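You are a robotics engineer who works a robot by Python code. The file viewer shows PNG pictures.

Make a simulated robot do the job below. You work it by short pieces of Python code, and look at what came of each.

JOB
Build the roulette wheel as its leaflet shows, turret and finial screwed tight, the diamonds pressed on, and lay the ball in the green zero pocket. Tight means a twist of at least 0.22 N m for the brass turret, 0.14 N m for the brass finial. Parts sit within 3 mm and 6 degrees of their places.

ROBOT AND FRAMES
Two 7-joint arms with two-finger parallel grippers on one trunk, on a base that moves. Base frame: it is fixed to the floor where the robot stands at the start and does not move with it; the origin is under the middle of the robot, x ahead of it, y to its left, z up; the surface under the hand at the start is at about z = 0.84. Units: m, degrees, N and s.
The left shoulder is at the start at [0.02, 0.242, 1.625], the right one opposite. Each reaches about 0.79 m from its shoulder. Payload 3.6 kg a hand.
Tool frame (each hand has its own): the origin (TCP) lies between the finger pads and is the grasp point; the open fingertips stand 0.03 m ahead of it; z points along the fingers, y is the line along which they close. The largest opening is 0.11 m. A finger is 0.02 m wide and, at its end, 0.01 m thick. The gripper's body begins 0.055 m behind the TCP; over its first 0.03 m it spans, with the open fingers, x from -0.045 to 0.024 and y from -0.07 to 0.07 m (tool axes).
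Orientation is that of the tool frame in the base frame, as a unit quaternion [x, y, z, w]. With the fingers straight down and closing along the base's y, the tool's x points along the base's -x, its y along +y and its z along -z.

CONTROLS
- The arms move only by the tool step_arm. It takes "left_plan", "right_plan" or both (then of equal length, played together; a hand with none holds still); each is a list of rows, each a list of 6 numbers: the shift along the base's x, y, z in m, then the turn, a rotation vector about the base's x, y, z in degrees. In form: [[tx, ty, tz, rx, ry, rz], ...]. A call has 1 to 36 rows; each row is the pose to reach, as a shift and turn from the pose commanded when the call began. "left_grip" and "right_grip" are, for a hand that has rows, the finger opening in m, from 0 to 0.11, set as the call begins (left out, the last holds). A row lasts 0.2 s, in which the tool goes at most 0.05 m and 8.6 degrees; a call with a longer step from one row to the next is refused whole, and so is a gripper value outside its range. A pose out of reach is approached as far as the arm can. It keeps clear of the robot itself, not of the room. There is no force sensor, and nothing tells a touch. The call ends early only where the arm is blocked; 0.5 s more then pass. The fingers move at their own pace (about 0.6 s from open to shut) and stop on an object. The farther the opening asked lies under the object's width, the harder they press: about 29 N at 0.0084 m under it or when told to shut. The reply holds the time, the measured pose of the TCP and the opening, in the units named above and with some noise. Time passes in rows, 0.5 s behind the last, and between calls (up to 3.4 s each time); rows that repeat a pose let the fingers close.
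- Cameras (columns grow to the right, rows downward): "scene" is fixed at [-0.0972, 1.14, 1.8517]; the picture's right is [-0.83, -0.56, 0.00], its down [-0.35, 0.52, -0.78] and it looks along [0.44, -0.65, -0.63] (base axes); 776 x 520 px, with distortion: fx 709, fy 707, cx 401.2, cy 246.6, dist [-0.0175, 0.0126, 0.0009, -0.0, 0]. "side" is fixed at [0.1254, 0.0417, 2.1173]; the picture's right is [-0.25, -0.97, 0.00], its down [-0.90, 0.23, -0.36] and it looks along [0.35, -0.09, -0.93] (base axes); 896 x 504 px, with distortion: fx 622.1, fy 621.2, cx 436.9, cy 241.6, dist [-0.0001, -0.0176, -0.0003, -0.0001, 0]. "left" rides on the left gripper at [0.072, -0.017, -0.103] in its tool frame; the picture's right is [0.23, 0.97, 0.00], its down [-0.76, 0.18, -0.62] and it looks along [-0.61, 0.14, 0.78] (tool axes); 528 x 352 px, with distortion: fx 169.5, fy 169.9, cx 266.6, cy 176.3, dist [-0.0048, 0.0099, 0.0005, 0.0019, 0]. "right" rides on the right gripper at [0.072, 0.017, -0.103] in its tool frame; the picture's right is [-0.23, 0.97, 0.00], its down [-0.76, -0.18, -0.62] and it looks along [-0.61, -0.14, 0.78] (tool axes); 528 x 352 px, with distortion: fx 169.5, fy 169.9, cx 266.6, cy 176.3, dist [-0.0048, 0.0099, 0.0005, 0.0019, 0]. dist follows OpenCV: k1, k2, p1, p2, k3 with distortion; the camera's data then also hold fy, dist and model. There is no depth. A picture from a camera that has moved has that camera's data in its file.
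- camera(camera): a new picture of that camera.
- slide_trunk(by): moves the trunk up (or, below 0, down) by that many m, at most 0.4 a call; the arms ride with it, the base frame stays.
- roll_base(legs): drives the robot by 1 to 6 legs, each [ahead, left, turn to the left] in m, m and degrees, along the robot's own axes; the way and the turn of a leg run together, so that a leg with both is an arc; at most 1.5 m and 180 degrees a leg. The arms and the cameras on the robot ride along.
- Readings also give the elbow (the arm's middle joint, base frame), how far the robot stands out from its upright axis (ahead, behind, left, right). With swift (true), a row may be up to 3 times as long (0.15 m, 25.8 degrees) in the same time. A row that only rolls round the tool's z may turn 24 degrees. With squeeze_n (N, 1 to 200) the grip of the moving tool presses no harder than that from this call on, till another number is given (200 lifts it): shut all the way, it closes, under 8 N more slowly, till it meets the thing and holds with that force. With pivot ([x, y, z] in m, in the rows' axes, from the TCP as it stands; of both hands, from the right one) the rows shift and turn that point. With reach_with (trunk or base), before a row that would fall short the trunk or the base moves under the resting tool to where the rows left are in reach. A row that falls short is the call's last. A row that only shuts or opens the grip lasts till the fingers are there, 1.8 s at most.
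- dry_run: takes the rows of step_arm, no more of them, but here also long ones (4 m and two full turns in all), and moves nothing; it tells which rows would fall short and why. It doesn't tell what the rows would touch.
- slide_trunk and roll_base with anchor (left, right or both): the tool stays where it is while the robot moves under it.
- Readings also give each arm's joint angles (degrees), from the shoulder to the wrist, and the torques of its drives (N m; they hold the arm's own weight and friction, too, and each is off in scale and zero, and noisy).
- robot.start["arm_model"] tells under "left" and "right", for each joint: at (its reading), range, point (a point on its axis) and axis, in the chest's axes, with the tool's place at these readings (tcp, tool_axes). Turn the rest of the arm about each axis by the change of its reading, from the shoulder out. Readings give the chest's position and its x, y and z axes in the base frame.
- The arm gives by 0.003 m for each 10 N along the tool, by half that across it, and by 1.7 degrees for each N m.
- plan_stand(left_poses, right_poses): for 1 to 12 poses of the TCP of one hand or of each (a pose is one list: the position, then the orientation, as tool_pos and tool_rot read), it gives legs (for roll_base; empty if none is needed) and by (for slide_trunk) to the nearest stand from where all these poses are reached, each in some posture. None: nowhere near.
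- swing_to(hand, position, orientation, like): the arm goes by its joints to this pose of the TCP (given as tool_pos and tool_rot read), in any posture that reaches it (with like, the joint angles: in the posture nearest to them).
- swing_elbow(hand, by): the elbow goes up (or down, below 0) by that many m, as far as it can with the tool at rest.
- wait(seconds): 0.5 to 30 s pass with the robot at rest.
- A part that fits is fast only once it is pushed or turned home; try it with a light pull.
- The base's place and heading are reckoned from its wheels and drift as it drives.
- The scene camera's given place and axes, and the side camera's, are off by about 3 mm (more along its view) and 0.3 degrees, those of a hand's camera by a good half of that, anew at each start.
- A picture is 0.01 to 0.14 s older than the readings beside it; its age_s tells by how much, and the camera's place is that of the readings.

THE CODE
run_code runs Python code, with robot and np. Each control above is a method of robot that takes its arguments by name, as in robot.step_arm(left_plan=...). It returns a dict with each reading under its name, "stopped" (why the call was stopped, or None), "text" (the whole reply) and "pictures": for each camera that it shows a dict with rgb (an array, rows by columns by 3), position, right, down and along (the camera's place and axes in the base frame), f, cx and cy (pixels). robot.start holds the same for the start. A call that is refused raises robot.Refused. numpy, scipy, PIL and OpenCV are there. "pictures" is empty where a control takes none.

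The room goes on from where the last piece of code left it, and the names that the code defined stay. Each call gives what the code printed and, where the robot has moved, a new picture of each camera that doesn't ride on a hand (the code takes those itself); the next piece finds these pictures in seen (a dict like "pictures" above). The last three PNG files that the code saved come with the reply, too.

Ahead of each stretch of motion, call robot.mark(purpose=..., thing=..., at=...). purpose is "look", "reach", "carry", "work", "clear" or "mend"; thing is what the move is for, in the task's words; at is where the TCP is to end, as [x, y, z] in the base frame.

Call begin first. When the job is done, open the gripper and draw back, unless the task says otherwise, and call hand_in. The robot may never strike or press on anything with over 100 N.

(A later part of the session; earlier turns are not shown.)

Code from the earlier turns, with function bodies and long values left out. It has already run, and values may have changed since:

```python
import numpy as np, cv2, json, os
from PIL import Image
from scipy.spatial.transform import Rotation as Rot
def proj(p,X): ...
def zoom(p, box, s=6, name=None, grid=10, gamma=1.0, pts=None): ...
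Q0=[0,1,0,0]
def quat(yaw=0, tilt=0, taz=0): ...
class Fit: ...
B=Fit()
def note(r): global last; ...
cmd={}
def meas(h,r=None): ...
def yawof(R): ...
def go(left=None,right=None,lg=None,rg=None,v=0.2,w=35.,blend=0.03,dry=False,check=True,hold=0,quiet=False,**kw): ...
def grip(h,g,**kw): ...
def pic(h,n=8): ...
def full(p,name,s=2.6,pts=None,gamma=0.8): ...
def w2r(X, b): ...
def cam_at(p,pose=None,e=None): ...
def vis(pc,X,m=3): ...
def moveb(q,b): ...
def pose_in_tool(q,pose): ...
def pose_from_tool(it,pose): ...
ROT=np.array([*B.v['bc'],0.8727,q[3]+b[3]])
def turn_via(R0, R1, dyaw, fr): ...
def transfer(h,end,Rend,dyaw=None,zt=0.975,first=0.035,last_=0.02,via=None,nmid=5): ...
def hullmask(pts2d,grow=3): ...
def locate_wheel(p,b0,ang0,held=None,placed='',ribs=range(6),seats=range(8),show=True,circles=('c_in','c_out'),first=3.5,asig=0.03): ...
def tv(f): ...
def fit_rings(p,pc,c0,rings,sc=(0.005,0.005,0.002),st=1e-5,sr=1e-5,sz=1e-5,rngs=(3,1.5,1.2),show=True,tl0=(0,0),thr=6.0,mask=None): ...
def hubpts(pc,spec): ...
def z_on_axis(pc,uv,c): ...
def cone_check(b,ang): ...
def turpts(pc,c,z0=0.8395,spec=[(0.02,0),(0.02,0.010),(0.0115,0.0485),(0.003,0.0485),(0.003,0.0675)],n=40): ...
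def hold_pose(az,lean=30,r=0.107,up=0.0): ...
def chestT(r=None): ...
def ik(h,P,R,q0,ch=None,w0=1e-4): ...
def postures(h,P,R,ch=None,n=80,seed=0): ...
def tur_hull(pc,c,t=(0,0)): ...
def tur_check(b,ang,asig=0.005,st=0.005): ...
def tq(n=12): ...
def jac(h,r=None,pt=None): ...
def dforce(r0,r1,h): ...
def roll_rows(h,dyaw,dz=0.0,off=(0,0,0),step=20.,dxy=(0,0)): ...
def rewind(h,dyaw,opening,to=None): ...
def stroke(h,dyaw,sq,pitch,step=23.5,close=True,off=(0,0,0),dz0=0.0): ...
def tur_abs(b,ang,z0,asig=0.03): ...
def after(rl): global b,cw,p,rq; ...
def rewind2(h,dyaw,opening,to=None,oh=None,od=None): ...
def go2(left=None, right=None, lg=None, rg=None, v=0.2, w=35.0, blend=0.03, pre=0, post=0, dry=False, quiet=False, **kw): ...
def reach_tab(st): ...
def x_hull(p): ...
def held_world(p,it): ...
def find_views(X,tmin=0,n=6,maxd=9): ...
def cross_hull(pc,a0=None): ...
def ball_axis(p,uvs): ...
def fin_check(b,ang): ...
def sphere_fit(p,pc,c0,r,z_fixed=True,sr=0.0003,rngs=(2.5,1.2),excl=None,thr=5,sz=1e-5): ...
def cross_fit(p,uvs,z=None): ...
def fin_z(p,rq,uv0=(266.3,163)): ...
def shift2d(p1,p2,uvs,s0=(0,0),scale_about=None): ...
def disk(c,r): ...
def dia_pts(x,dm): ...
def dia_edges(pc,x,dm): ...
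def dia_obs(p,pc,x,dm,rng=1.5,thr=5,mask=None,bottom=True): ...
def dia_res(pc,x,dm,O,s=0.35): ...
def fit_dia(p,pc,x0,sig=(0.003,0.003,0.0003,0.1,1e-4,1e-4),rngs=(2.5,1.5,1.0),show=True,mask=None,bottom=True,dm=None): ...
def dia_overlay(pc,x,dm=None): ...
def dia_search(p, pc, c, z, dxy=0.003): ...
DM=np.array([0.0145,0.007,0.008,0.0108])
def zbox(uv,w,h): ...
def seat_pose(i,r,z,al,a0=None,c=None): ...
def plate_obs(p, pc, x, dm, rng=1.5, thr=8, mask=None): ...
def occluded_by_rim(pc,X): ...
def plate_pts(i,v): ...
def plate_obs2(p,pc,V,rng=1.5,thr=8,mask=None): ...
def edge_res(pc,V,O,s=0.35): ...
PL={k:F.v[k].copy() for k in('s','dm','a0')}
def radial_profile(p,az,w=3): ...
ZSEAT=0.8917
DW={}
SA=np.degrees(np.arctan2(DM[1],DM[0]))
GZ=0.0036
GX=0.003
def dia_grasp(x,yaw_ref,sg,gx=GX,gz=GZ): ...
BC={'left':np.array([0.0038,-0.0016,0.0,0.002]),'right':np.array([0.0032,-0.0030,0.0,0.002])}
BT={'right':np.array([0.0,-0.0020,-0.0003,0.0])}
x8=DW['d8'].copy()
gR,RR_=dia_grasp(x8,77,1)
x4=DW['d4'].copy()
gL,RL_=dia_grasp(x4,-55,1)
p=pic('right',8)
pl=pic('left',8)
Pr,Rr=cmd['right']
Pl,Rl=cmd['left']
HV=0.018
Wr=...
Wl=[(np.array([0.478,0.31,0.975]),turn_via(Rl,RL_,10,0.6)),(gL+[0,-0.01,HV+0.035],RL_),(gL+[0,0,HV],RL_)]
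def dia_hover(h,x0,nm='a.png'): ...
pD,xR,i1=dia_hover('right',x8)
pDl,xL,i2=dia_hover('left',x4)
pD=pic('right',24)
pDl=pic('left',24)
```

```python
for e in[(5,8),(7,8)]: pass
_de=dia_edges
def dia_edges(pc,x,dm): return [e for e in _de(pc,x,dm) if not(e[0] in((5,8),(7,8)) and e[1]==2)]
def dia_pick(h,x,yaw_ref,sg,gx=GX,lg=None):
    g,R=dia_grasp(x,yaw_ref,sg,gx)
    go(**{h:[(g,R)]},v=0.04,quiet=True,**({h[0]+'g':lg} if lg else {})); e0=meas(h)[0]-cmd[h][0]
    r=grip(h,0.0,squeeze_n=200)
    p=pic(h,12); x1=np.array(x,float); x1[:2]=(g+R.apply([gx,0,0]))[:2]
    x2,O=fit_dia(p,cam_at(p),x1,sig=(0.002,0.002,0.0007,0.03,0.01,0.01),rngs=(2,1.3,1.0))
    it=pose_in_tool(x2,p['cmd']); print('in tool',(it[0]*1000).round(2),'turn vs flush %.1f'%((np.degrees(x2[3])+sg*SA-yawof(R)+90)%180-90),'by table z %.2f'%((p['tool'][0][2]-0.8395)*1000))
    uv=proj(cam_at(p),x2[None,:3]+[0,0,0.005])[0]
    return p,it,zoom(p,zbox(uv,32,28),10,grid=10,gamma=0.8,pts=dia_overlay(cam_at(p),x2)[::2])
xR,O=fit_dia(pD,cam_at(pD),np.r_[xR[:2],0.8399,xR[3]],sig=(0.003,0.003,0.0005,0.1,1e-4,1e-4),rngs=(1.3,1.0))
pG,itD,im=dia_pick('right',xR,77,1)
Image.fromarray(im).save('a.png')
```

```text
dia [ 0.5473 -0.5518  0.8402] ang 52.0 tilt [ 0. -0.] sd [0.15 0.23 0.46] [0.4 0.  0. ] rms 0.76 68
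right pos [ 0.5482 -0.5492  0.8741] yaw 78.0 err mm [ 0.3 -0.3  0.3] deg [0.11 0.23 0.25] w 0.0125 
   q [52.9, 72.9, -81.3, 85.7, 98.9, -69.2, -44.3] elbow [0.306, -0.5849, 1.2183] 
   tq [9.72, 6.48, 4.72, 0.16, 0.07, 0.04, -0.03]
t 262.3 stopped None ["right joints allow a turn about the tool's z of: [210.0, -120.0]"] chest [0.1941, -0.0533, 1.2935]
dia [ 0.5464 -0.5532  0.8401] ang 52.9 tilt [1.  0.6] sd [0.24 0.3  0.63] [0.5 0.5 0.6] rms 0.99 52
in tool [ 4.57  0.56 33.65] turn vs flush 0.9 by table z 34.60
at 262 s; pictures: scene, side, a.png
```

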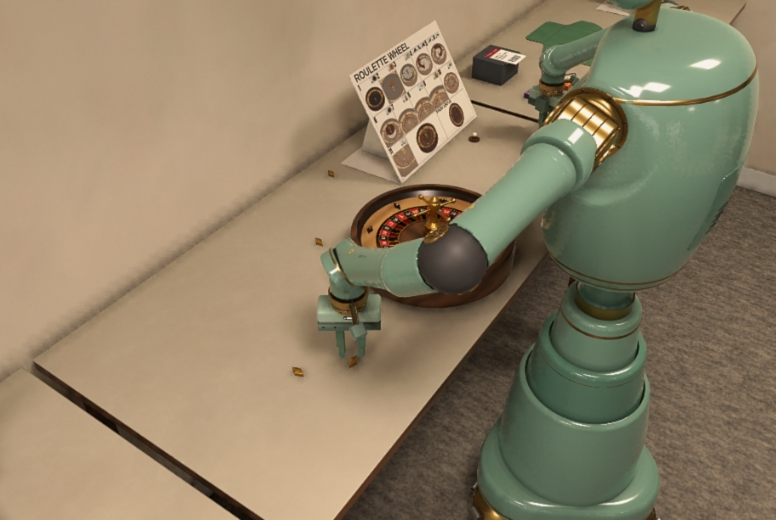

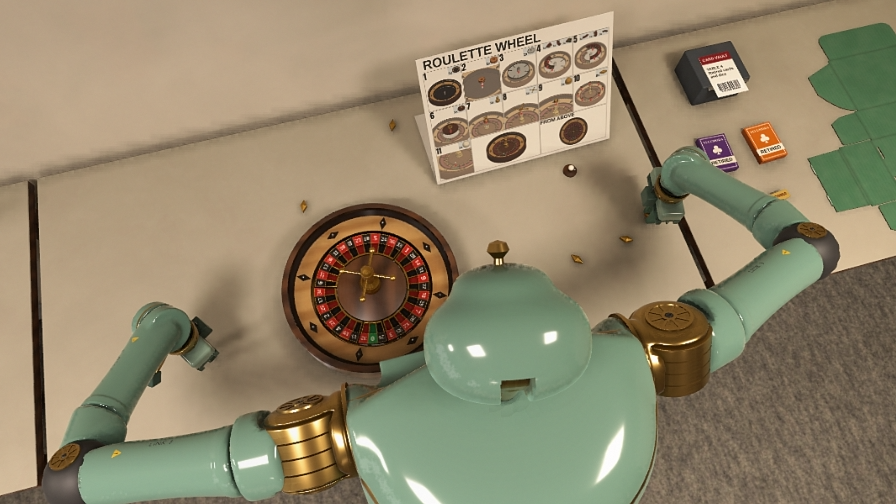

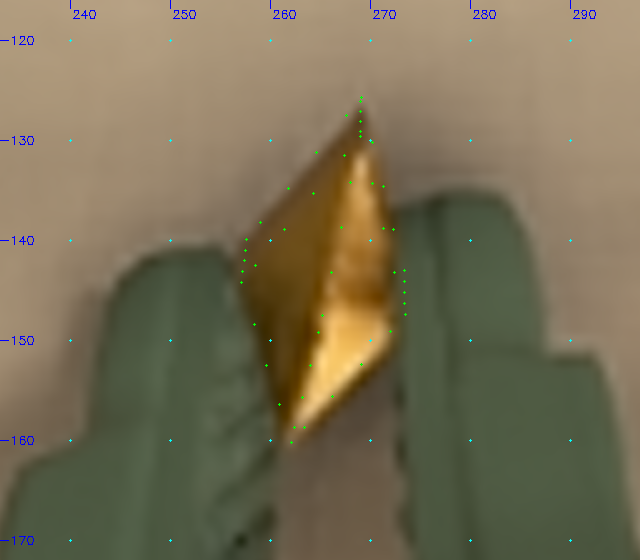

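```python
Y0={'right':0.00015,'left':0.0}
def dia_x(pose,xt,sg):
    # xt: (x,y,z in the tool, turn off flush, tilt about tool y)
    P,R=pose; Rd=R*Rot.from_rotvec([0,xt[4],0])*Rot.from_quat(Q0).inv()*Rot.from_rotvec([0,0,xt[3]-np.radians(sg*SA)])
    return pose_from_tool((np.array(xt[:3]),R.inv()*Rd),pose)
def fit_held(ps_,h,xt0,sg,sig=(0.002,0.0002,0.0004,0.008,0.004),show=True,mask=None,rngs=(1.8,1.2,1.0)):
    F=Fit(); F.add('x',xt0,sig)
    for rg in rngs:
        Os=[dia_obs(p,cam_at(p),dia_x(p['cmd'],F.v['x'],sg),DM,rg,mask=mask) for p in ps_]
        F.solve(lambda v:[dia_res(cam_at(p),dia_x(p['cmd'],v['x'],sg),DM,O,0.45) for p,O in zip(ps_,Os)])
    x=F.v['x']
    if show: print('held',(x[:3]*1000).round(2),np.degrees(x[3:]).round(2),'sd',(F.sd['x'][:3]*1000).round(2),'rms %.2f'%F.rms,[len(O) for O in Os])
    return x,Os
pG2=pic('right',24)
xt,Os=fit_held([pG2],'right',[0.0037,Y0['right'],0.0342,0,0],1)
x2=dia_x(pG2['cmd'],xt,1)
Image.fromarray(np.hstack([zoom(pG2,(248,120,282,166),20,grid=5,gamma=0.7,pts=dia_overlay(cam_at(pG2),x2)),zoom(pG2,(248,120,282,166),20,grid=5,gamma=0.7,pts=Os[0][:,3:5])])).save('a.png')
```

```text
held [ 4.13  0.15 34.15] [ 0.4  -0.09] sd [0.23 0.13 0.39] rms 0.80 [50]
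at 262 s; pictures: a.png
```

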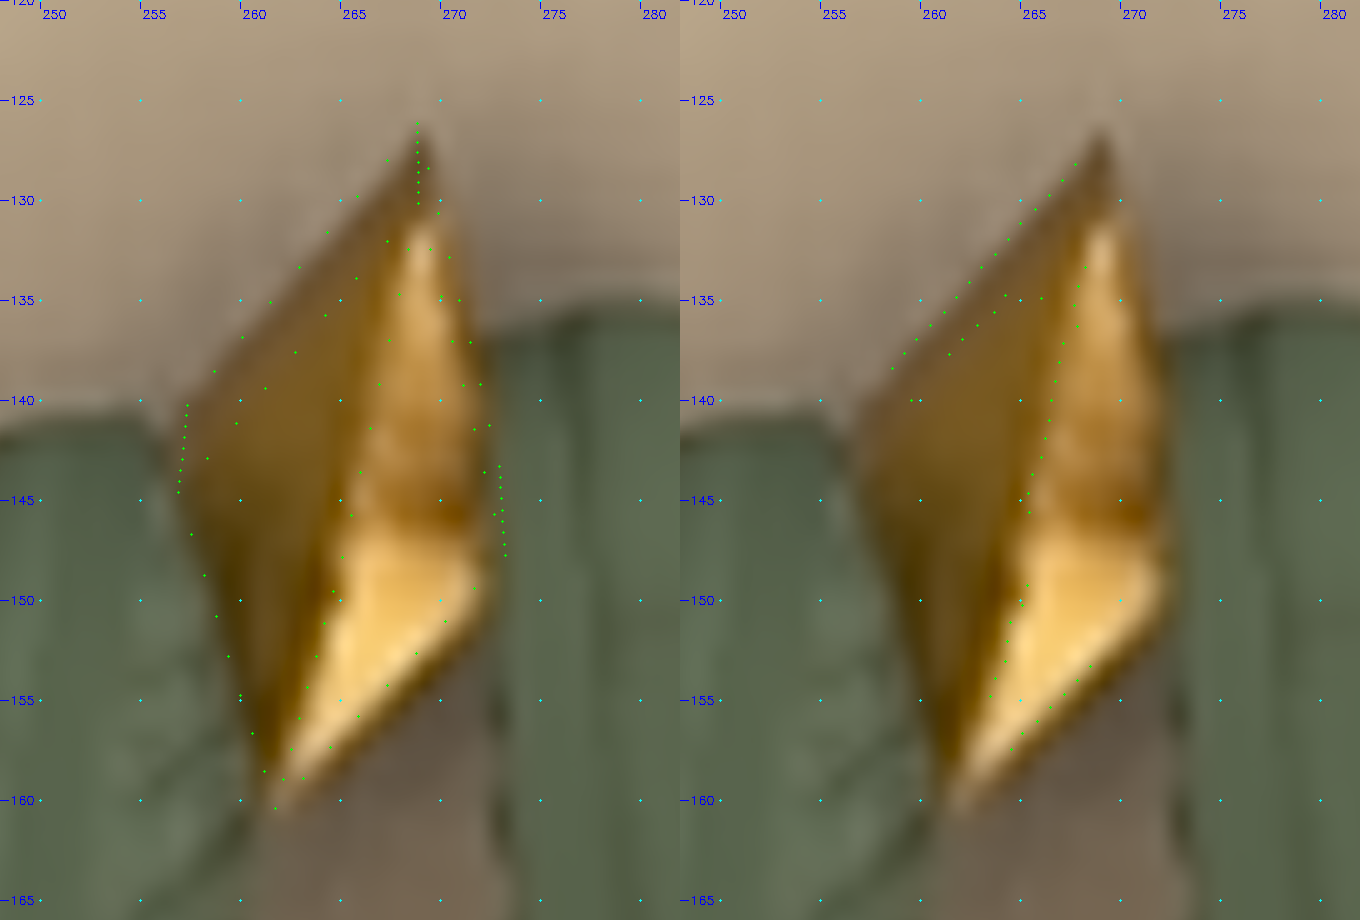

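```python
xt[0]=0.00395; xt[3]=0.003; xt[4]=0
def seat_c(i):
    an=PL['a0'][0]+i*np.pi/4; return np.array([B.v['bc'][0]+PL['s'][0]*np.cos(an),B.v['bc'][1]+PL['s'][0]*np.sin(an),ZSEAT]),an+(0 if i%2==0 else np.pi/2)
def seat_tool(i,xt,sg,yaw_ref,b,up):
    c,ps_=seat_c(i); y=np.degrees(ps_-b[3]-xt[3])+sg*SA; y+=180*round((yaw_ref-y)/180); R=quat(y)
    return w2r(c+[0,0,up],b)-R.apply(xt[:3]),R
def dia_hull(pc,x,g=0.0004): return proj(pc,dia_pts(x,DM+[2*g,g,0,g]))
DONE=[]
def seat_check(h,i,xt,sg,b,p=None,show=True,own=True):
    p=p or pic(h,12); xh=dia_x(p['cmd'],xt,sg); pc0=moveb(cam_at(p),b); hull=[dia_hull(cam_at(p),xh)]
    for j in DONE:
        c,a=seat_c(j); V=dia_pts(np.r_[c,a],DM+[0.002,0.001,0,0.001])
        if vis(pc0,V,-30).all(): hull.append(proj(pc0,V))
    hull+=cross_hull(pc0)
    b,rq=locate_wheel(p,b,ROT[3],held=hull,placed='ABCDEF',asig=0.02,show=False,seats=[j for j in range(8) if j not in DONE and j!=i])
    c,a=seat_c(i); dg=held_world(p,xt[:3])-c
    mk=hullmask([dia_hull(cam_at(p),xh,0.0002)],1); V0=plate_pts(i,PL); F=Fit(); F.add('d',[0,0],0.0008); O=np.zeros((0,7))
    for rg in(1.5,1.0):
        O=plate_obs2(p,p['cam'],V0+[*F.v['d'],0],rg,mask=mk)
        if len(O): F.solve(lambda v:[edge_res(p['cam'],V0+[*v['d'],0],O)])
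    dl=dg-[*F.v['d'],0]; Rt=p['cmd'][1].inv()
    yaw_e=(np.degrees(xh[3]+b[3]-a)+90)%180-90
    if show: print('b',(b*1000).round(2),'rotor %.1f'%np.degrees(rq[3]),'tilt',np.degrees(p['t2']).round(2),'\n  diamond-seat global',(dg*1000).round(2),'local',(dl[:2]*1000).round(2),'n',len(O),'sd',(F.sd['d']*1000).round(2) if len(O) else None,'| tool axes: global',(Rt.apply(dg)[:2]*1000).round(2),'local',(Rt.apply(dl)[:2]*1000).round(2),'yaw %.1f'%yaw_e)
    uv=proj(cam_at(p),xh[None,:3]+[0,0,0.002])[0]
    im=zoom(p,zbox(uv,34,32),10,grid=10,gamma=0.65,pts=np.vstack([proj(p['cam'],V0),O[:,3:5]]))
    return p,b,dg,dl,im
i=6; sg=1
tg,Rt=seat_tool(i,xt,sg,93,BC['right'],0.007); print(tg,yawof(Rt))
robot.mark(purpose='carry',thing='diamond',at=(tg-[0,0,0.007]).tolist())
W=transfer('right',tg,Rt,zt=0.965,first=0.03,last_=0.012)
r=go(right=W,v=0.22,blend=0.02); rfreeR=dict(r)
p,bR,dg,dl,im=seat_check('right',i,xt,sg,BC['right']); pS1=p
fit_held([p],'right',xt,sg)
full(p,'a.png'); Image.fromarray(im).save('b.png')
```

```text
[ 0.47388804 -0.04438382  0.93285449] 93.14964544078788
right pos [ 0.4731 -0.0436  0.9328] yaw 93.2 err mm [-0.8  0.8 -0.1] deg [0.07 0.41 0.01] w 0.0125 
   q [66.0, 12.5, -95.5, 107.8, 94.7, -106.4, 37.8] elbow [0.4857, -0.3328, 1.1472] 
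   tq [12.45, -2.51, 5.12, 3.06, 0.04, 0.06, -0.03]
t 266.1 stopped None ["right joints allow a turn about the tool's z of: [130.0, -210.0]"] chest [0.1928, -0.0536, 1.2958]
b [ 2.94 -2.48 -1.04 -3.62] rotor -176.9 tilt [-0.01  0.18] 
  diamond-seat global [-1.08  0.86  5.96] local [-0.56  0.84] n 15 sd [0.26 0.23] | tool axes: global [-0.91  1.04] local [-0.87  0.52] yaw -0.3
held [ 4.040e+00 -1.000e-02  3.395e+01] [0.14 0.05] sd [0.22 0.14 0.38] rms 0.66 [51]
at 266 s; pictures: scene, side, a.png, b.png
```

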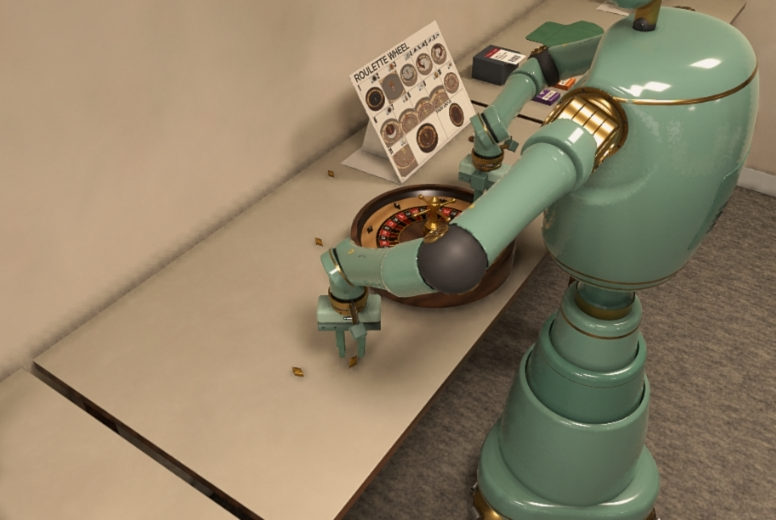

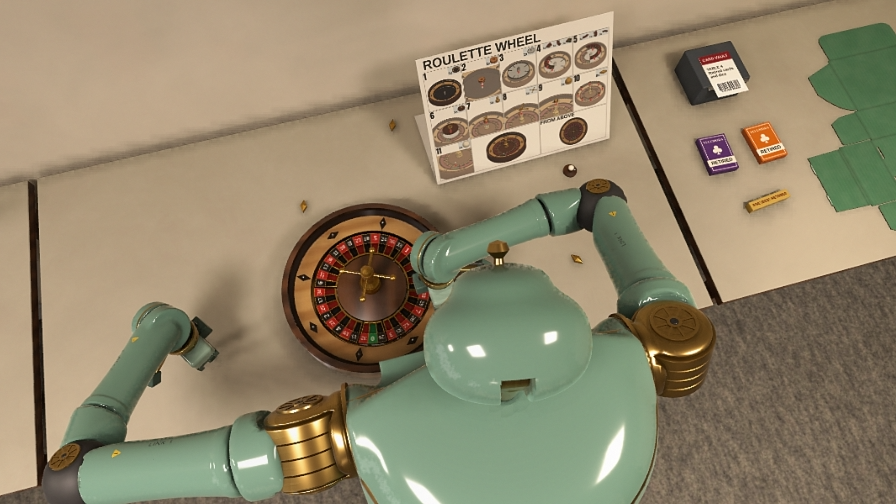

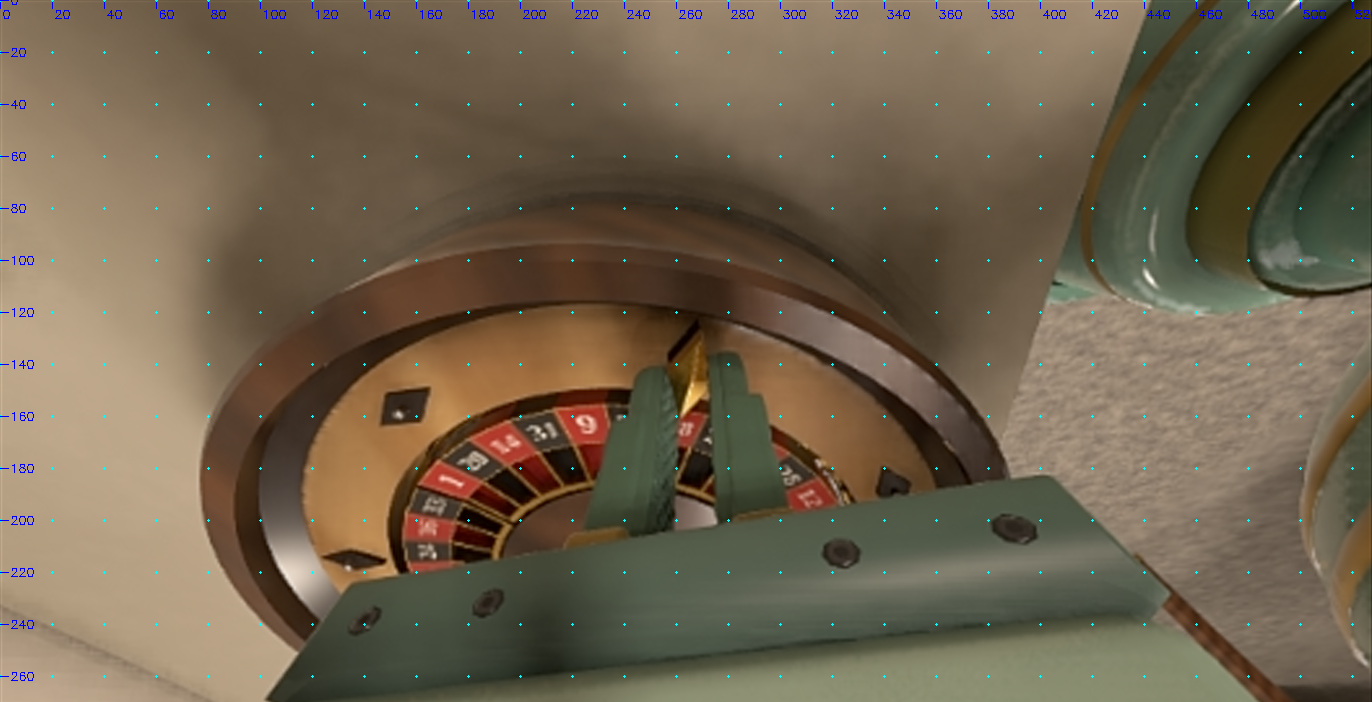

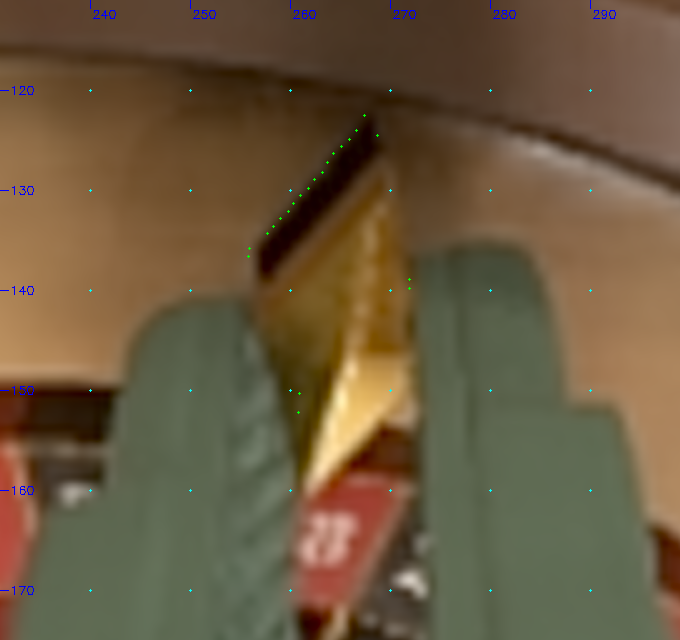

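```python
import inspect
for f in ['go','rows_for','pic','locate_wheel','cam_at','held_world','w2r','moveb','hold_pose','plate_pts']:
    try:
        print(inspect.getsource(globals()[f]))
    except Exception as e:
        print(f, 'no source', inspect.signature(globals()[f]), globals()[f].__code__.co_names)
pS1b,bR,dg,dl,im=seat_check('right',i,xt,sg,bR)
im.save('a.png') if hasattr(im,'save') else None
print(type(im))
```

```text
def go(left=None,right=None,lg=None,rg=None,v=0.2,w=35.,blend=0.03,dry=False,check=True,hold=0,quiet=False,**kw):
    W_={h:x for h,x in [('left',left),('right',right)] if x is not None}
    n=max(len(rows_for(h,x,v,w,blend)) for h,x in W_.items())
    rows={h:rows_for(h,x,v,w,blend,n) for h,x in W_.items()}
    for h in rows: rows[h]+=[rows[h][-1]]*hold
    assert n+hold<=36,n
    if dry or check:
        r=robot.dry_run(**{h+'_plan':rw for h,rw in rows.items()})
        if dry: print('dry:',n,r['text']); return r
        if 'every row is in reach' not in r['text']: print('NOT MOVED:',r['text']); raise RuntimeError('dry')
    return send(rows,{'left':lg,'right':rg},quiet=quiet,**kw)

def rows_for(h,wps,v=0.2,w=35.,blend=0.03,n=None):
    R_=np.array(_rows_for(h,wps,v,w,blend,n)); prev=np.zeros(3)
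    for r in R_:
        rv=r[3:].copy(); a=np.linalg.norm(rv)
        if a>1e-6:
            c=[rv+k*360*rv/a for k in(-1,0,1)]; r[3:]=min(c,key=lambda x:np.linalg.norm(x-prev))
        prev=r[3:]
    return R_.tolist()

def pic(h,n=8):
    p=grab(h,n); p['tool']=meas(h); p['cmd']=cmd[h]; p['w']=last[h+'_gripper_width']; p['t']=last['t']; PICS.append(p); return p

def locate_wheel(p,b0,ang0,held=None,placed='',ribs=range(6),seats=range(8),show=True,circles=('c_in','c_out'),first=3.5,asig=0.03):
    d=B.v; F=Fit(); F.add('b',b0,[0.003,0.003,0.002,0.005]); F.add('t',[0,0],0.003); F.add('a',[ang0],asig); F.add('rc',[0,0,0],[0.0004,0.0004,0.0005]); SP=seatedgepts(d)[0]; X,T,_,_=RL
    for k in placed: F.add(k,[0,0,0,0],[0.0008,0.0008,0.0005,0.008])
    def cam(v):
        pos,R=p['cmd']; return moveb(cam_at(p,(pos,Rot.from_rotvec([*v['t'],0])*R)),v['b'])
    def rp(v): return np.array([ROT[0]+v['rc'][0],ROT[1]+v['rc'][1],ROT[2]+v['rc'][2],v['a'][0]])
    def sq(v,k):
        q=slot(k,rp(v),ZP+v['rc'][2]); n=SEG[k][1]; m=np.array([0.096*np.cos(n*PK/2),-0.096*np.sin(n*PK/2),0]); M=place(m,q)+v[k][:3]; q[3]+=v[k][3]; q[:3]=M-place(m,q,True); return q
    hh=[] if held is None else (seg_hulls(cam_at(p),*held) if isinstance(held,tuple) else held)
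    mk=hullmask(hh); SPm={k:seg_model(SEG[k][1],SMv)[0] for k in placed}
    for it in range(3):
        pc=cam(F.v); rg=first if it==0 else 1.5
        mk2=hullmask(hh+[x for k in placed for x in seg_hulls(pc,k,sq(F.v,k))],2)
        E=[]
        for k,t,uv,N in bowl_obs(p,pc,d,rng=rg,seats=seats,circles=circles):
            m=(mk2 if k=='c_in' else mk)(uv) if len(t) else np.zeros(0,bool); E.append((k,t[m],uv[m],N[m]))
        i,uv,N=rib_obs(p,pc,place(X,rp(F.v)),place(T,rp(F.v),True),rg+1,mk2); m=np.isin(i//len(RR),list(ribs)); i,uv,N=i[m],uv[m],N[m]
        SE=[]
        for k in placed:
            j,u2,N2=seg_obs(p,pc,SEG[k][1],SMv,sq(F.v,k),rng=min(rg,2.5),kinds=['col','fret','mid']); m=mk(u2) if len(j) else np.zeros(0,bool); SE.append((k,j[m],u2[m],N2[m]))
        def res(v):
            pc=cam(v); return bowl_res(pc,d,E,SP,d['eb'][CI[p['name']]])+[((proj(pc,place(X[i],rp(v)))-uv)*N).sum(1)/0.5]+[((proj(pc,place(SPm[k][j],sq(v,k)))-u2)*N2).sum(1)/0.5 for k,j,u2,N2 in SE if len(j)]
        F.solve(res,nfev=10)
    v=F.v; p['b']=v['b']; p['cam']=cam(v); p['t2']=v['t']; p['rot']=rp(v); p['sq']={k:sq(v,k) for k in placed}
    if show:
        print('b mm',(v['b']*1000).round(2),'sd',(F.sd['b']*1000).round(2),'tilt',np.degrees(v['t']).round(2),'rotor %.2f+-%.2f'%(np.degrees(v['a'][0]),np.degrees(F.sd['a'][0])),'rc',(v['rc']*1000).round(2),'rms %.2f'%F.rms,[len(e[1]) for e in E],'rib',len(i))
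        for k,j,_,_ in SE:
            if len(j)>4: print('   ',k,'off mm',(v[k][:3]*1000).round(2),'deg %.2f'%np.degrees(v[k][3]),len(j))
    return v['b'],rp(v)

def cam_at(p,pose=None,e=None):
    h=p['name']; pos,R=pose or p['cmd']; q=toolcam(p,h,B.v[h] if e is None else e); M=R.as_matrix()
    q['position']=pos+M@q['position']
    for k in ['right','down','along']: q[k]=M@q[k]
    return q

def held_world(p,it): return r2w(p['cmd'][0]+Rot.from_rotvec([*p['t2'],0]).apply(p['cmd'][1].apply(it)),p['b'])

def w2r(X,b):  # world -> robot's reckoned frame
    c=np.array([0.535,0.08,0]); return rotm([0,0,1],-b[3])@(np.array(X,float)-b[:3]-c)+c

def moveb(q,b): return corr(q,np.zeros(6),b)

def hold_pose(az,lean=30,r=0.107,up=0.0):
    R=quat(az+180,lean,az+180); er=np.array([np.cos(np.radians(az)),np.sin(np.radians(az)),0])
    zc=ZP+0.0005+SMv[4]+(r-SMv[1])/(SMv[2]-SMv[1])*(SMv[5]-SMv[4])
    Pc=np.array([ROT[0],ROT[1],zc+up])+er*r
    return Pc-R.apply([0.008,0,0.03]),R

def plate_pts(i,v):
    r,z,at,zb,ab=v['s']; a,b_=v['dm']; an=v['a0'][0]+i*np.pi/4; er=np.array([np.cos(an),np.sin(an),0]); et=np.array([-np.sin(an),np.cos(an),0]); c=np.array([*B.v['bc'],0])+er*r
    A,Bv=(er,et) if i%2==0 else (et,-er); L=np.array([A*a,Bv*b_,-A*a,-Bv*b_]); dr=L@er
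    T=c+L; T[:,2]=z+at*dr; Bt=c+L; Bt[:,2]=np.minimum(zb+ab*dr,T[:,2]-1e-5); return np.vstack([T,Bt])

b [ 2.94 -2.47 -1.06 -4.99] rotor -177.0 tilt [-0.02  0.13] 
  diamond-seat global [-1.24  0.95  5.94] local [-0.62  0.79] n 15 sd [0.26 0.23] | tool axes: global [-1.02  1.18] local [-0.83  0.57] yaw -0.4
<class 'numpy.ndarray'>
at 266 s; pictures: none, as the robot has not moved
```

```python
from PIL import Image
def save(im,n='a.png'): Image.fromarray(np.clip(im,0,255).astype(np.uint8)).save(n)
save(im,'a.png')
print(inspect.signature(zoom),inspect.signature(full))
save(zoom(pS1b,(0,0,528,352),2,grid=None,gamma=0.7) if True else im,'b.png')
```

```text
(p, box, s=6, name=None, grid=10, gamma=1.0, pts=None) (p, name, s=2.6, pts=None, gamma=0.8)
at 266 s; pictures: a.png, b.png
```

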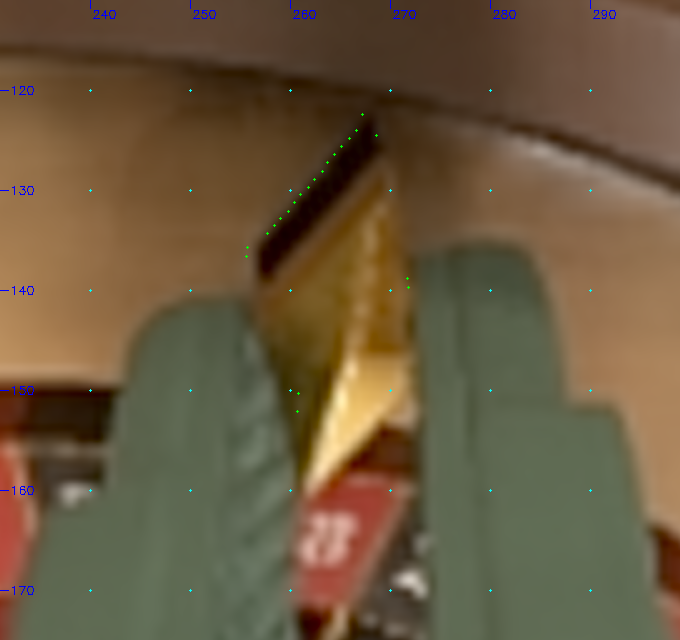

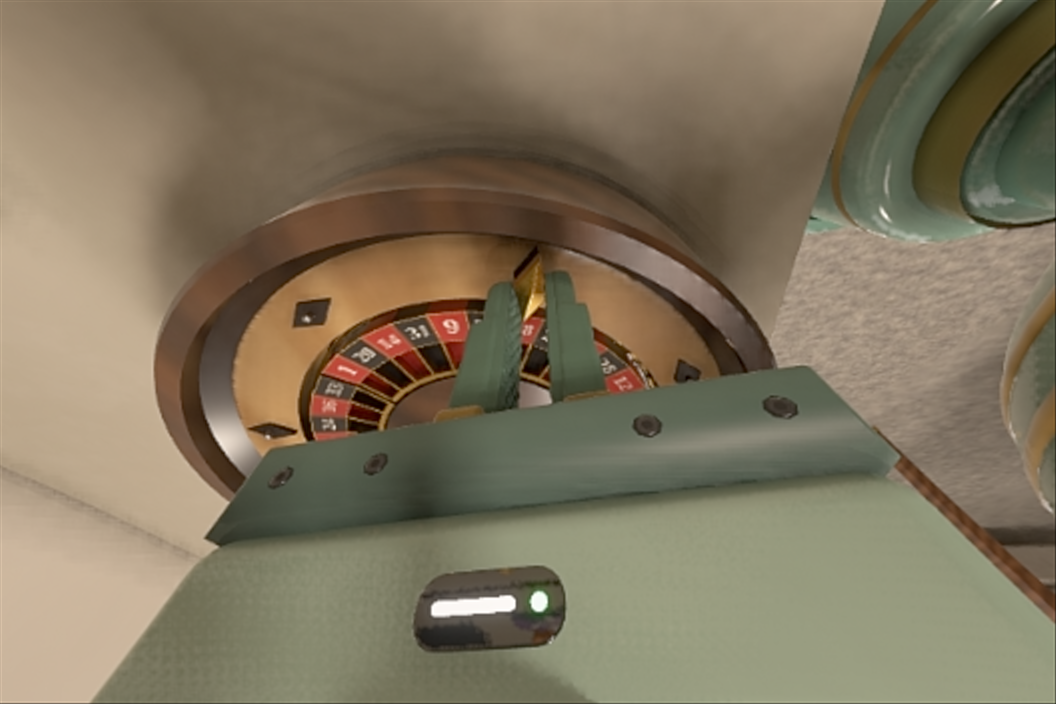

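```python
p0,R0=cmd['right']
corrv=np.array([0.00085,-0.00085,0])
robot.mark(purpose='carry',thing='diamond onto its peg',at=(p0+corrv+[0,0,-0.0045]).round(4).tolist())
rfreeR=last
go(right=[(p0+corrv+[0,0,-0.0003],R0),(p0+corrv+[0,0,-0.0045],R0)],v=0.008,blend=0.0005)
print(dforce(rfreeR,last,'right'))
pS2,b2,dg,dl,im=seat_check('right',i,xt,sg,bR)
save(im,'a.png')
```

```text
right pos [ 0.4749 -0.0457  0.9274] yaw 93.2 err mm [ 0.2 -0.5 -1. ] deg [0.07 0.41 0.01] w 0.0125 
   q [65.7, 12.6, -95.6, 107.5, 94.1, -106.0, 37.4] elbow [0.4871, -0.3358, 1.1419] 
   tq [11.67, -2.59, 5.06, 2.47, -0.01, 0.08, -0.04]
t 267.6 stopped None ["right joints allow a turn about the tool's z of: [130.0, -210.0]"] chest [0.193, -0.0538, 1.2957]
[ 0.3  0.6 -2. ]
b [ 2.74 -2.53  0.49 -4.11] rotor -177.0 tilt [0.   0.13] 
  diamond-seat global [-0.48 -0.    2.99] local [-0.48 -0.  ] n 0 sd None | tool axes: global [-0.02  0.48] local [-0.02  0.48] yaw -0.4
at 268 s; pictures: scene, side, a.png
```

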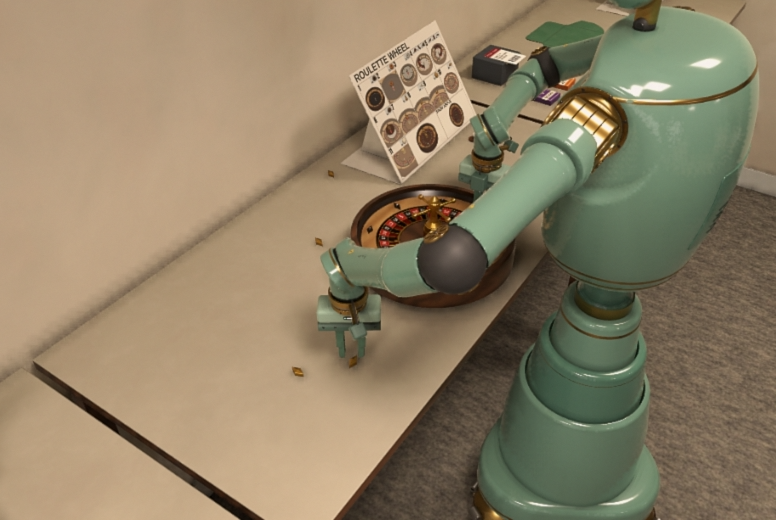

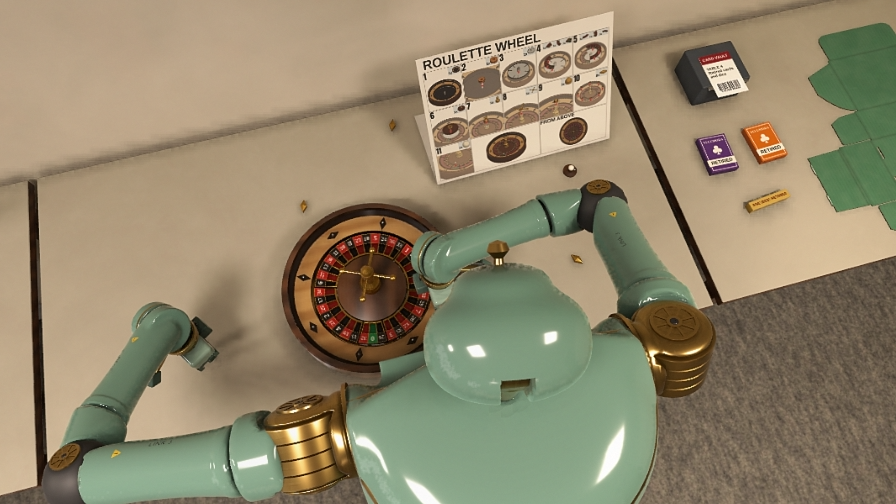

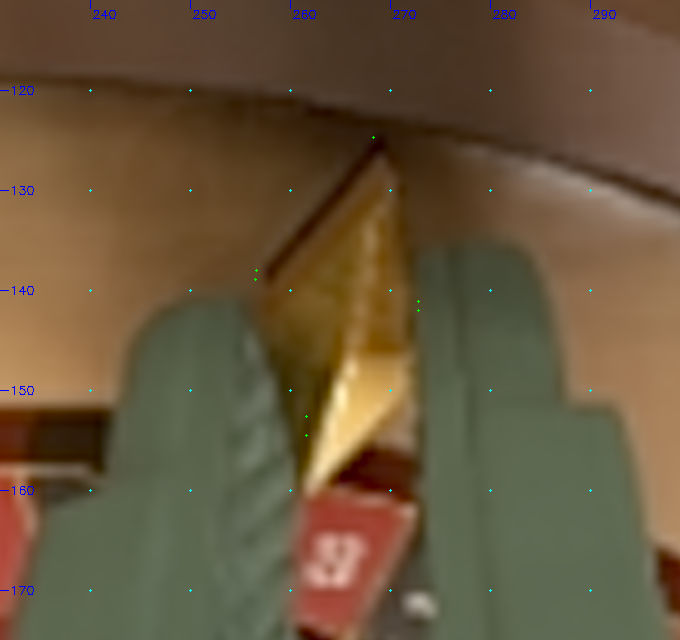

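```python
print(rfreeR['right_tool_pos'],p0, (np.array(rfreeR['right_tool_pos'])-p0)*1000)
print(rfreeR['right_joint torques'],last['right_joint torques'])
print(rfreeR['right_joint angles'],last['right_joint angles'])
xt2,Os=fit_held([pS2],'right',xt,sg)
xt1,Os=fit_held([pS1b],'right',xt,sg)
```

```text
[0.4731, -0.0436, 0.9328] [ 0.47388804 -0.04438382  0.93285449] [-0.78803669  0.78382154 -0.05449367]
[12.45, -2.51, 5.12, 3.06, 0.04, 0.06, -0.03] [11.67, -2.59, 5.06, 2.47, -0.01, 0.08, -0.04]
[66.0, 12.5, -95.5, 107.8, 94.7, -106.4, 37.8] [65.7, 12.6, -95.6, 107.5, 94.1, -106.0, 37.4]
held [3.910e+00 2.000e-02 3.402e+01] [-0.08  0.01] sd [0.22 0.14 0.38] rms 0.65 [53]
held [ 4.08  0.06 33.97] [0.01 0.05] sd [0.22 0.14 0.38] rms 0.70 [53]
at 268 s; pictures: none, as the robot has not moved
```

```python
p1,R1=cmd['right']
robot.mark(purpose='work',thing='press the diamond onto its peg',at=(p1+[0,0,-0.003]).round(4).tolist())
rA=last
go(right=[(p1+[0,0,-0.003],R1)],v=0.008)
print(dforce(rfreeR,last,'right'),dforce(rA,last,'right'))
pS3,b3,dg,dl,im=seat_check('right',i,xt,sg,bR)
xt3,Os=fit_held([pS3],'right',xt,sg,sig=(0.002,0.0002,0.002,0.008,0.02))
save(im,'a.png')
```

```text
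right pos [ 0.4739 -0.0461  0.9258] yaw 93.1 err mm [-0.8 -0.9  0.4] deg [ 0.15  0.33 -0.07] w 0.0125 
   q [65.3, 12.6, -95.6, 107.3, 93.5, -105.8, 37.1] elbow [0.4838, -0.3331, 1.1425] 
   tq [10.26, -2.31, 3.24, 2.31, 0.18, 0.04, 0.03]
t 268.9 stopped None ["right joints allow a turn about the tool's z of: [130.0, -210.0]"] chest [0.1927, -0.0539, 1.2959]
[-0.6 -0.2 -6.3] [-1.  -0.8 -4.3]
b [ 2.5  -2.81  0.8  -3.99] rotor -177.0 tilt [0.04 0.05] 
  diamond-seat global [-0.65 -0.27  0.3 ] local [-0.65 -0.27] n 0 sd None | tool axes: global [0.23 0.67] local [0.23 0.67] yaw -0.3
held [ 4.99  0.   31.9 ] [-0.13  1.52] sd [0.51 0.15 1.12] rms 0.98 [49]
at 269 s; pictures: scene, side, a.png
```

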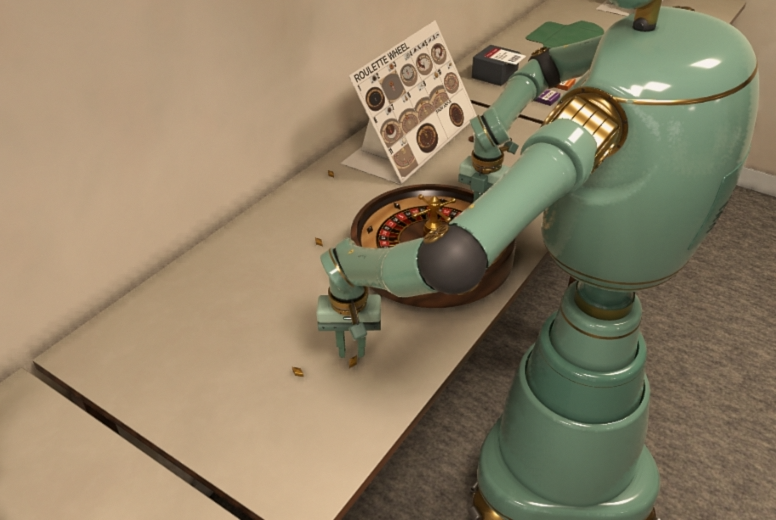

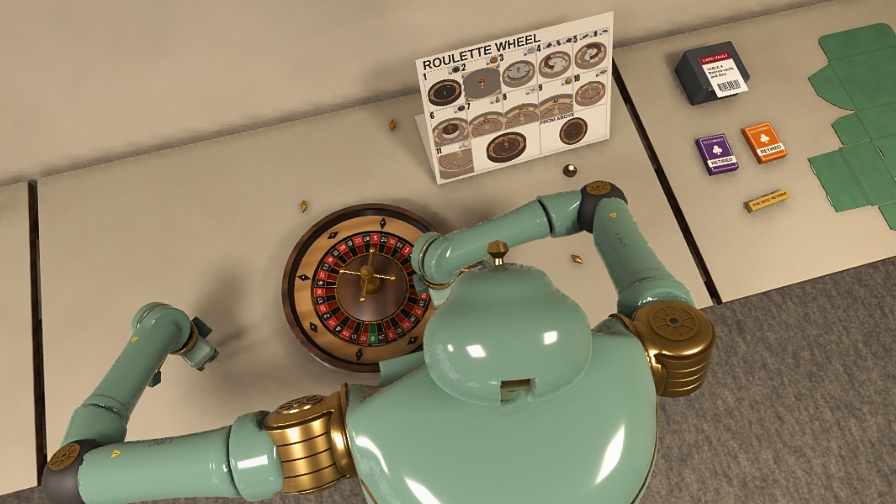

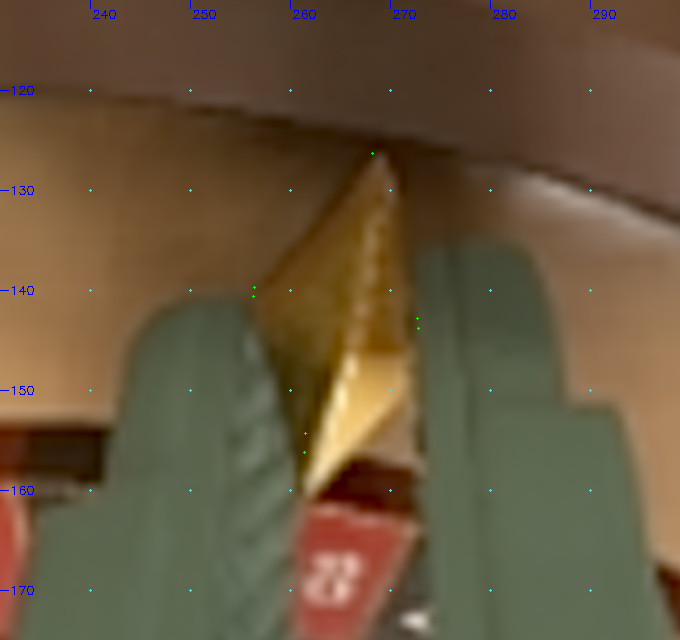

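```python
p1,R1=cmd['right']
robot.mark(purpose='work',thing='press the diamond home',at=(p1+[0,0,-0.0035]).round(4).tolist())
rA=last
go(right=[(p1+[0,0,-0.0035],R1)],v=0.01)
print(dforce(rfreeR,last,'right'),dforce(rA,last,'right'))
pS4,b4,dg,dl,im=seat_check('right',i,xt,sg,bR)
xt4,Os=fit_held([pS4],'right',xt,sg,sig=(0.002,0.0002,0.002,0.008,0.02))
save(im,'a.png')
```

```text
right pos [ 0.4737 -0.046   0.9257] yaw 93.2 err mm [-1.  -0.8  3.8] deg [0.08 0.08 0.01] w 0.0125 
   q [64.5, 12.6, -94.9, 107.3, 93.4, -106.9, 37.3] elbow [0.4838, -0.3364, 1.1416] 
   tq [8.37, -1.44, 1.65, 1.49, 0.23, 0.19, -0.02]
t 269.9 stopped None ["right joints allow a turn about the tool's z of: [130.0, -210.0]"] chest [0.1928, -0.0533, 1.2953]
[ -0.9   0.4 -12.8] [-0.3  0.6 -6.5]
b [ 2.88 -2.51  3.83 -1.69] rotor -176.3 tilt [ 0.12 -0.03] 
  diamond-seat global [ 0.08 -0.07 -0.17] local [ 0.08 -0.07] n 0 sd None | tool axes: global [ 0.07 -0.07] local [ 0.07 -0.07] yaw -0.2
held [ 5.000e+00 -3.000e-02  3.184e+01] [-0.15  1.78] sd [0.51 0.15 1.12] rms 1.03 [51]
at 270 s; pictures: scene, side, a.png
```

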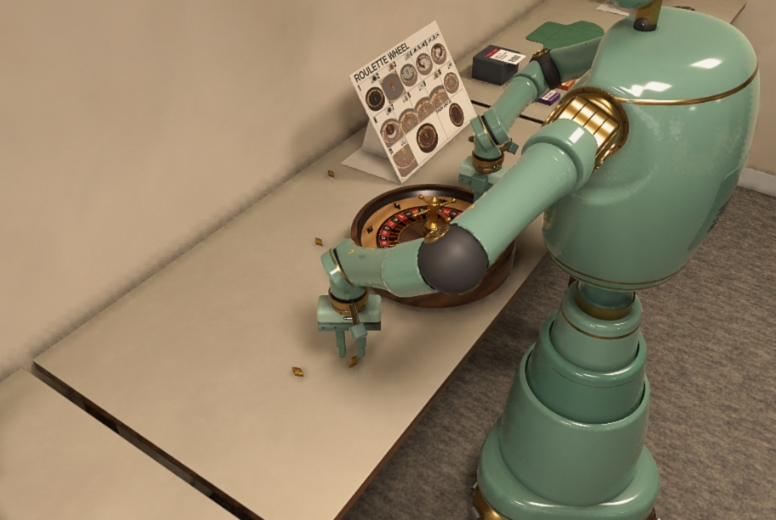

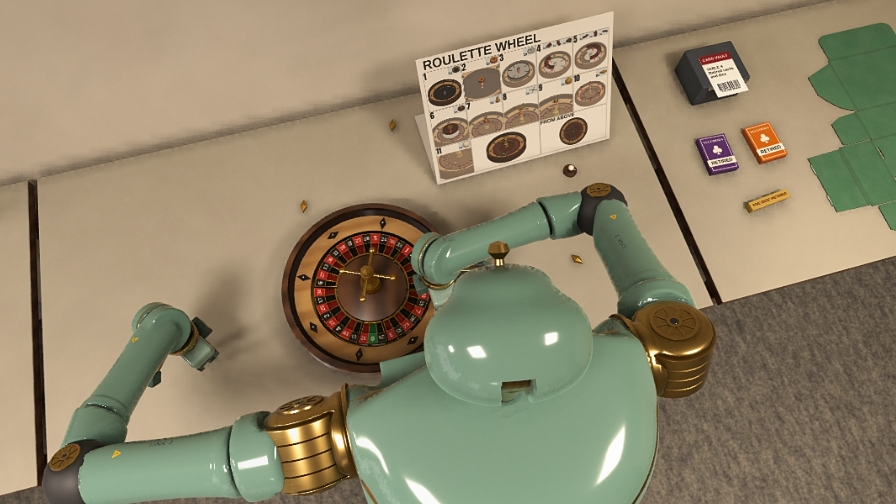

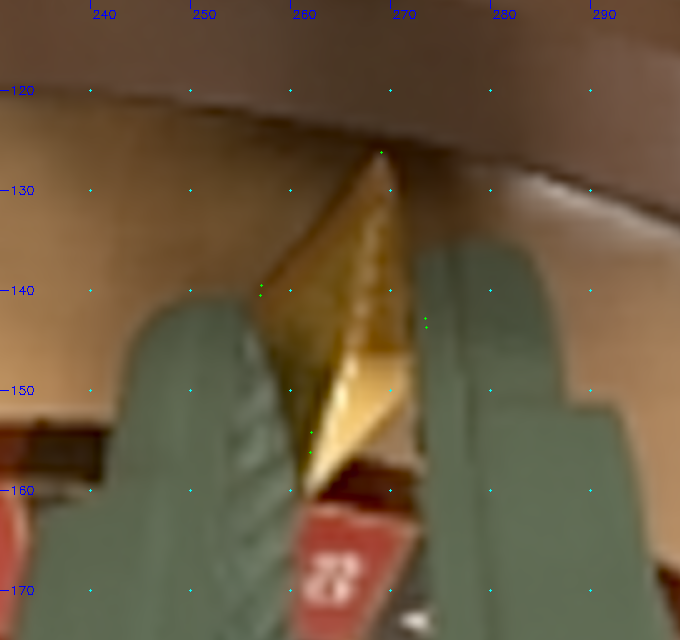

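```python
p1,R1=cmd['right']
robot.mark(purpose='work',thing='try the diamond with a light pull',at=(p1+[0,0,0.0052]).round(4).tolist())
rA=last
go(right=[(p1+[0,0,0.0052],R1)],v=0.02)
print(cmd['right'][0],dforce(rfreeR,last,'right'),dforce(rA,last,'right'))
pS5,b5,dg,dl,im=seat_check('right',i,xt,sg,bR)
save(im,'a.png')
```

```text
right pos [ 0.4738 -0.0461  0.9257] yaw 93.2 err mm [-0.9 -0.9 -1.4] deg [0.16 0.17 0.01] w 0.0125 
   q [64.6, 12.7, -95.0, 107.5, 93.4, -106.8, 37.4] elbow [0.4816, -0.3342, 1.1375] 
   tq [11.78, -2.36, 5.32, 3.52, 0.45, -0.03, -0.04]
t 270.8 stopped None ["right joints allow a turn about the tool's z of: [130.0, -210.0]"] chest [0.1933, -0.0526, 1.2958]
[ 0.47473804 -0.04523382  0.92705449] [-1.6 -1.8  2.3] [-0.7 -2.2 15.1]
b [ 2.27 -2.87 -0.57 -3.07] rotor -177.1 tilt [-0.01 -0.03] 
  diamond-seat global [-0.71 -0.42  0.63] local [-0.71 -0.42] n 0 sd None | tool axes: global [0.38 0.73] local [0.38 0.73] yaw -0.3
at 271 s; pictures: scene, side, a.png
```

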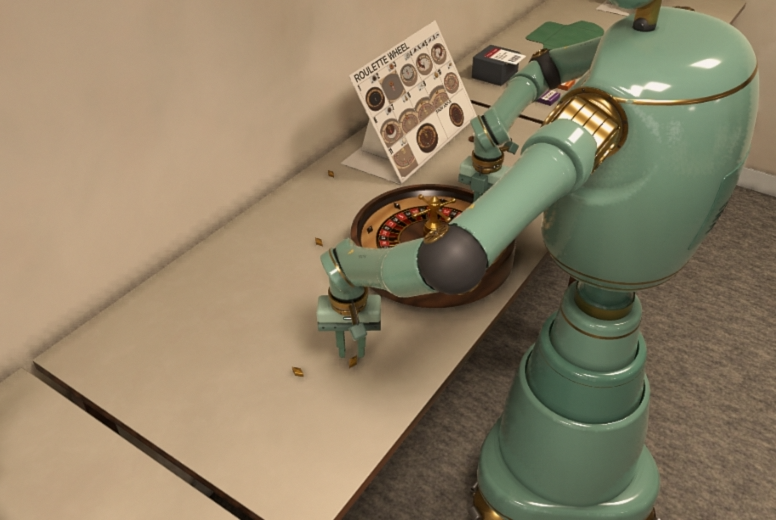

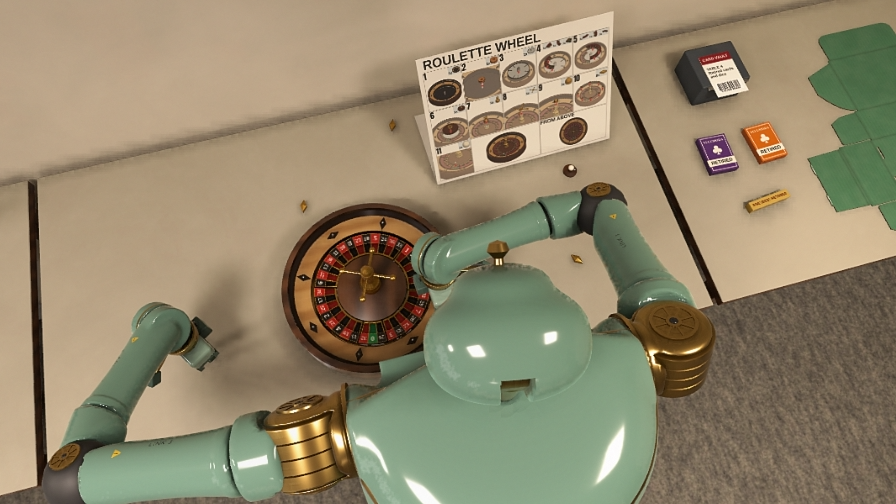

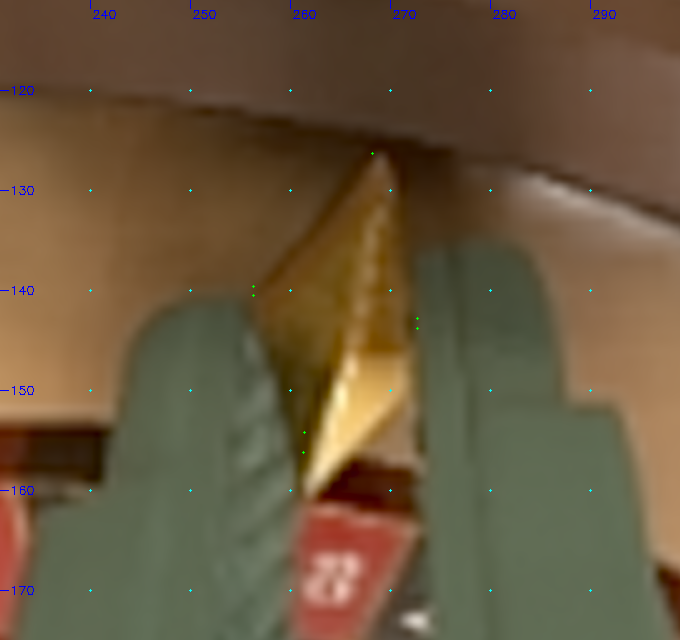

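```python
p1,R1=cmd['right']
robot.mark(purpose='work',thing='try the diamond with a light pull',at=(p1+[0,0,0.0013]).round(4).tolist())
rA=last
go(right=[(p1+[0,0,0.0013],R1)],v=0.02)
print(cmd['right'][0],dforce(rfreeR,last,'right'),dforce(rA,last,'right'))
pS6,b6,dg,dl,im=seat_check('right',i,xt,sg,bR)
save(im,'a.png')
```

```text
right pos [ 0.4741 -0.0466  0.9272] yaw 93.2 err mm [-0.6 -1.4 -1.2] deg [0.16 0.17 0.01] w 0.0125 
   q [64.8, 12.7, -94.9, 107.7, 93.7, -106.9, 37.5] elbow [0.4845, -0.3364, 1.1417] 
   tq [11.98, -2.48, 5.14, 2.72, 0.27, 0.03, -0.06]
t 271.6 stopped None ["right joints allow a turn about the tool's z of: [130.0, -210.0]"] chest [0.1932, -0.0528, 1.2959]
[ 0.47473804 -0.04523382  0.92835449] [-0.7 -0.7  0. ] [ 1.   1.1 -2.3]
b [ 1.91 -2.95 -0.31 -2.57] rotor -177.0 tilt [0.01 0.03] 
  diamond-seat global [-1.05 -0.52  2.19] local [-1.05 -0.52] n 0 sd None | tool axes: global [0.46 1.08] local [0.46 1.08] yaw -0.3
at 272 s; pictures: scene, side, a.png
```

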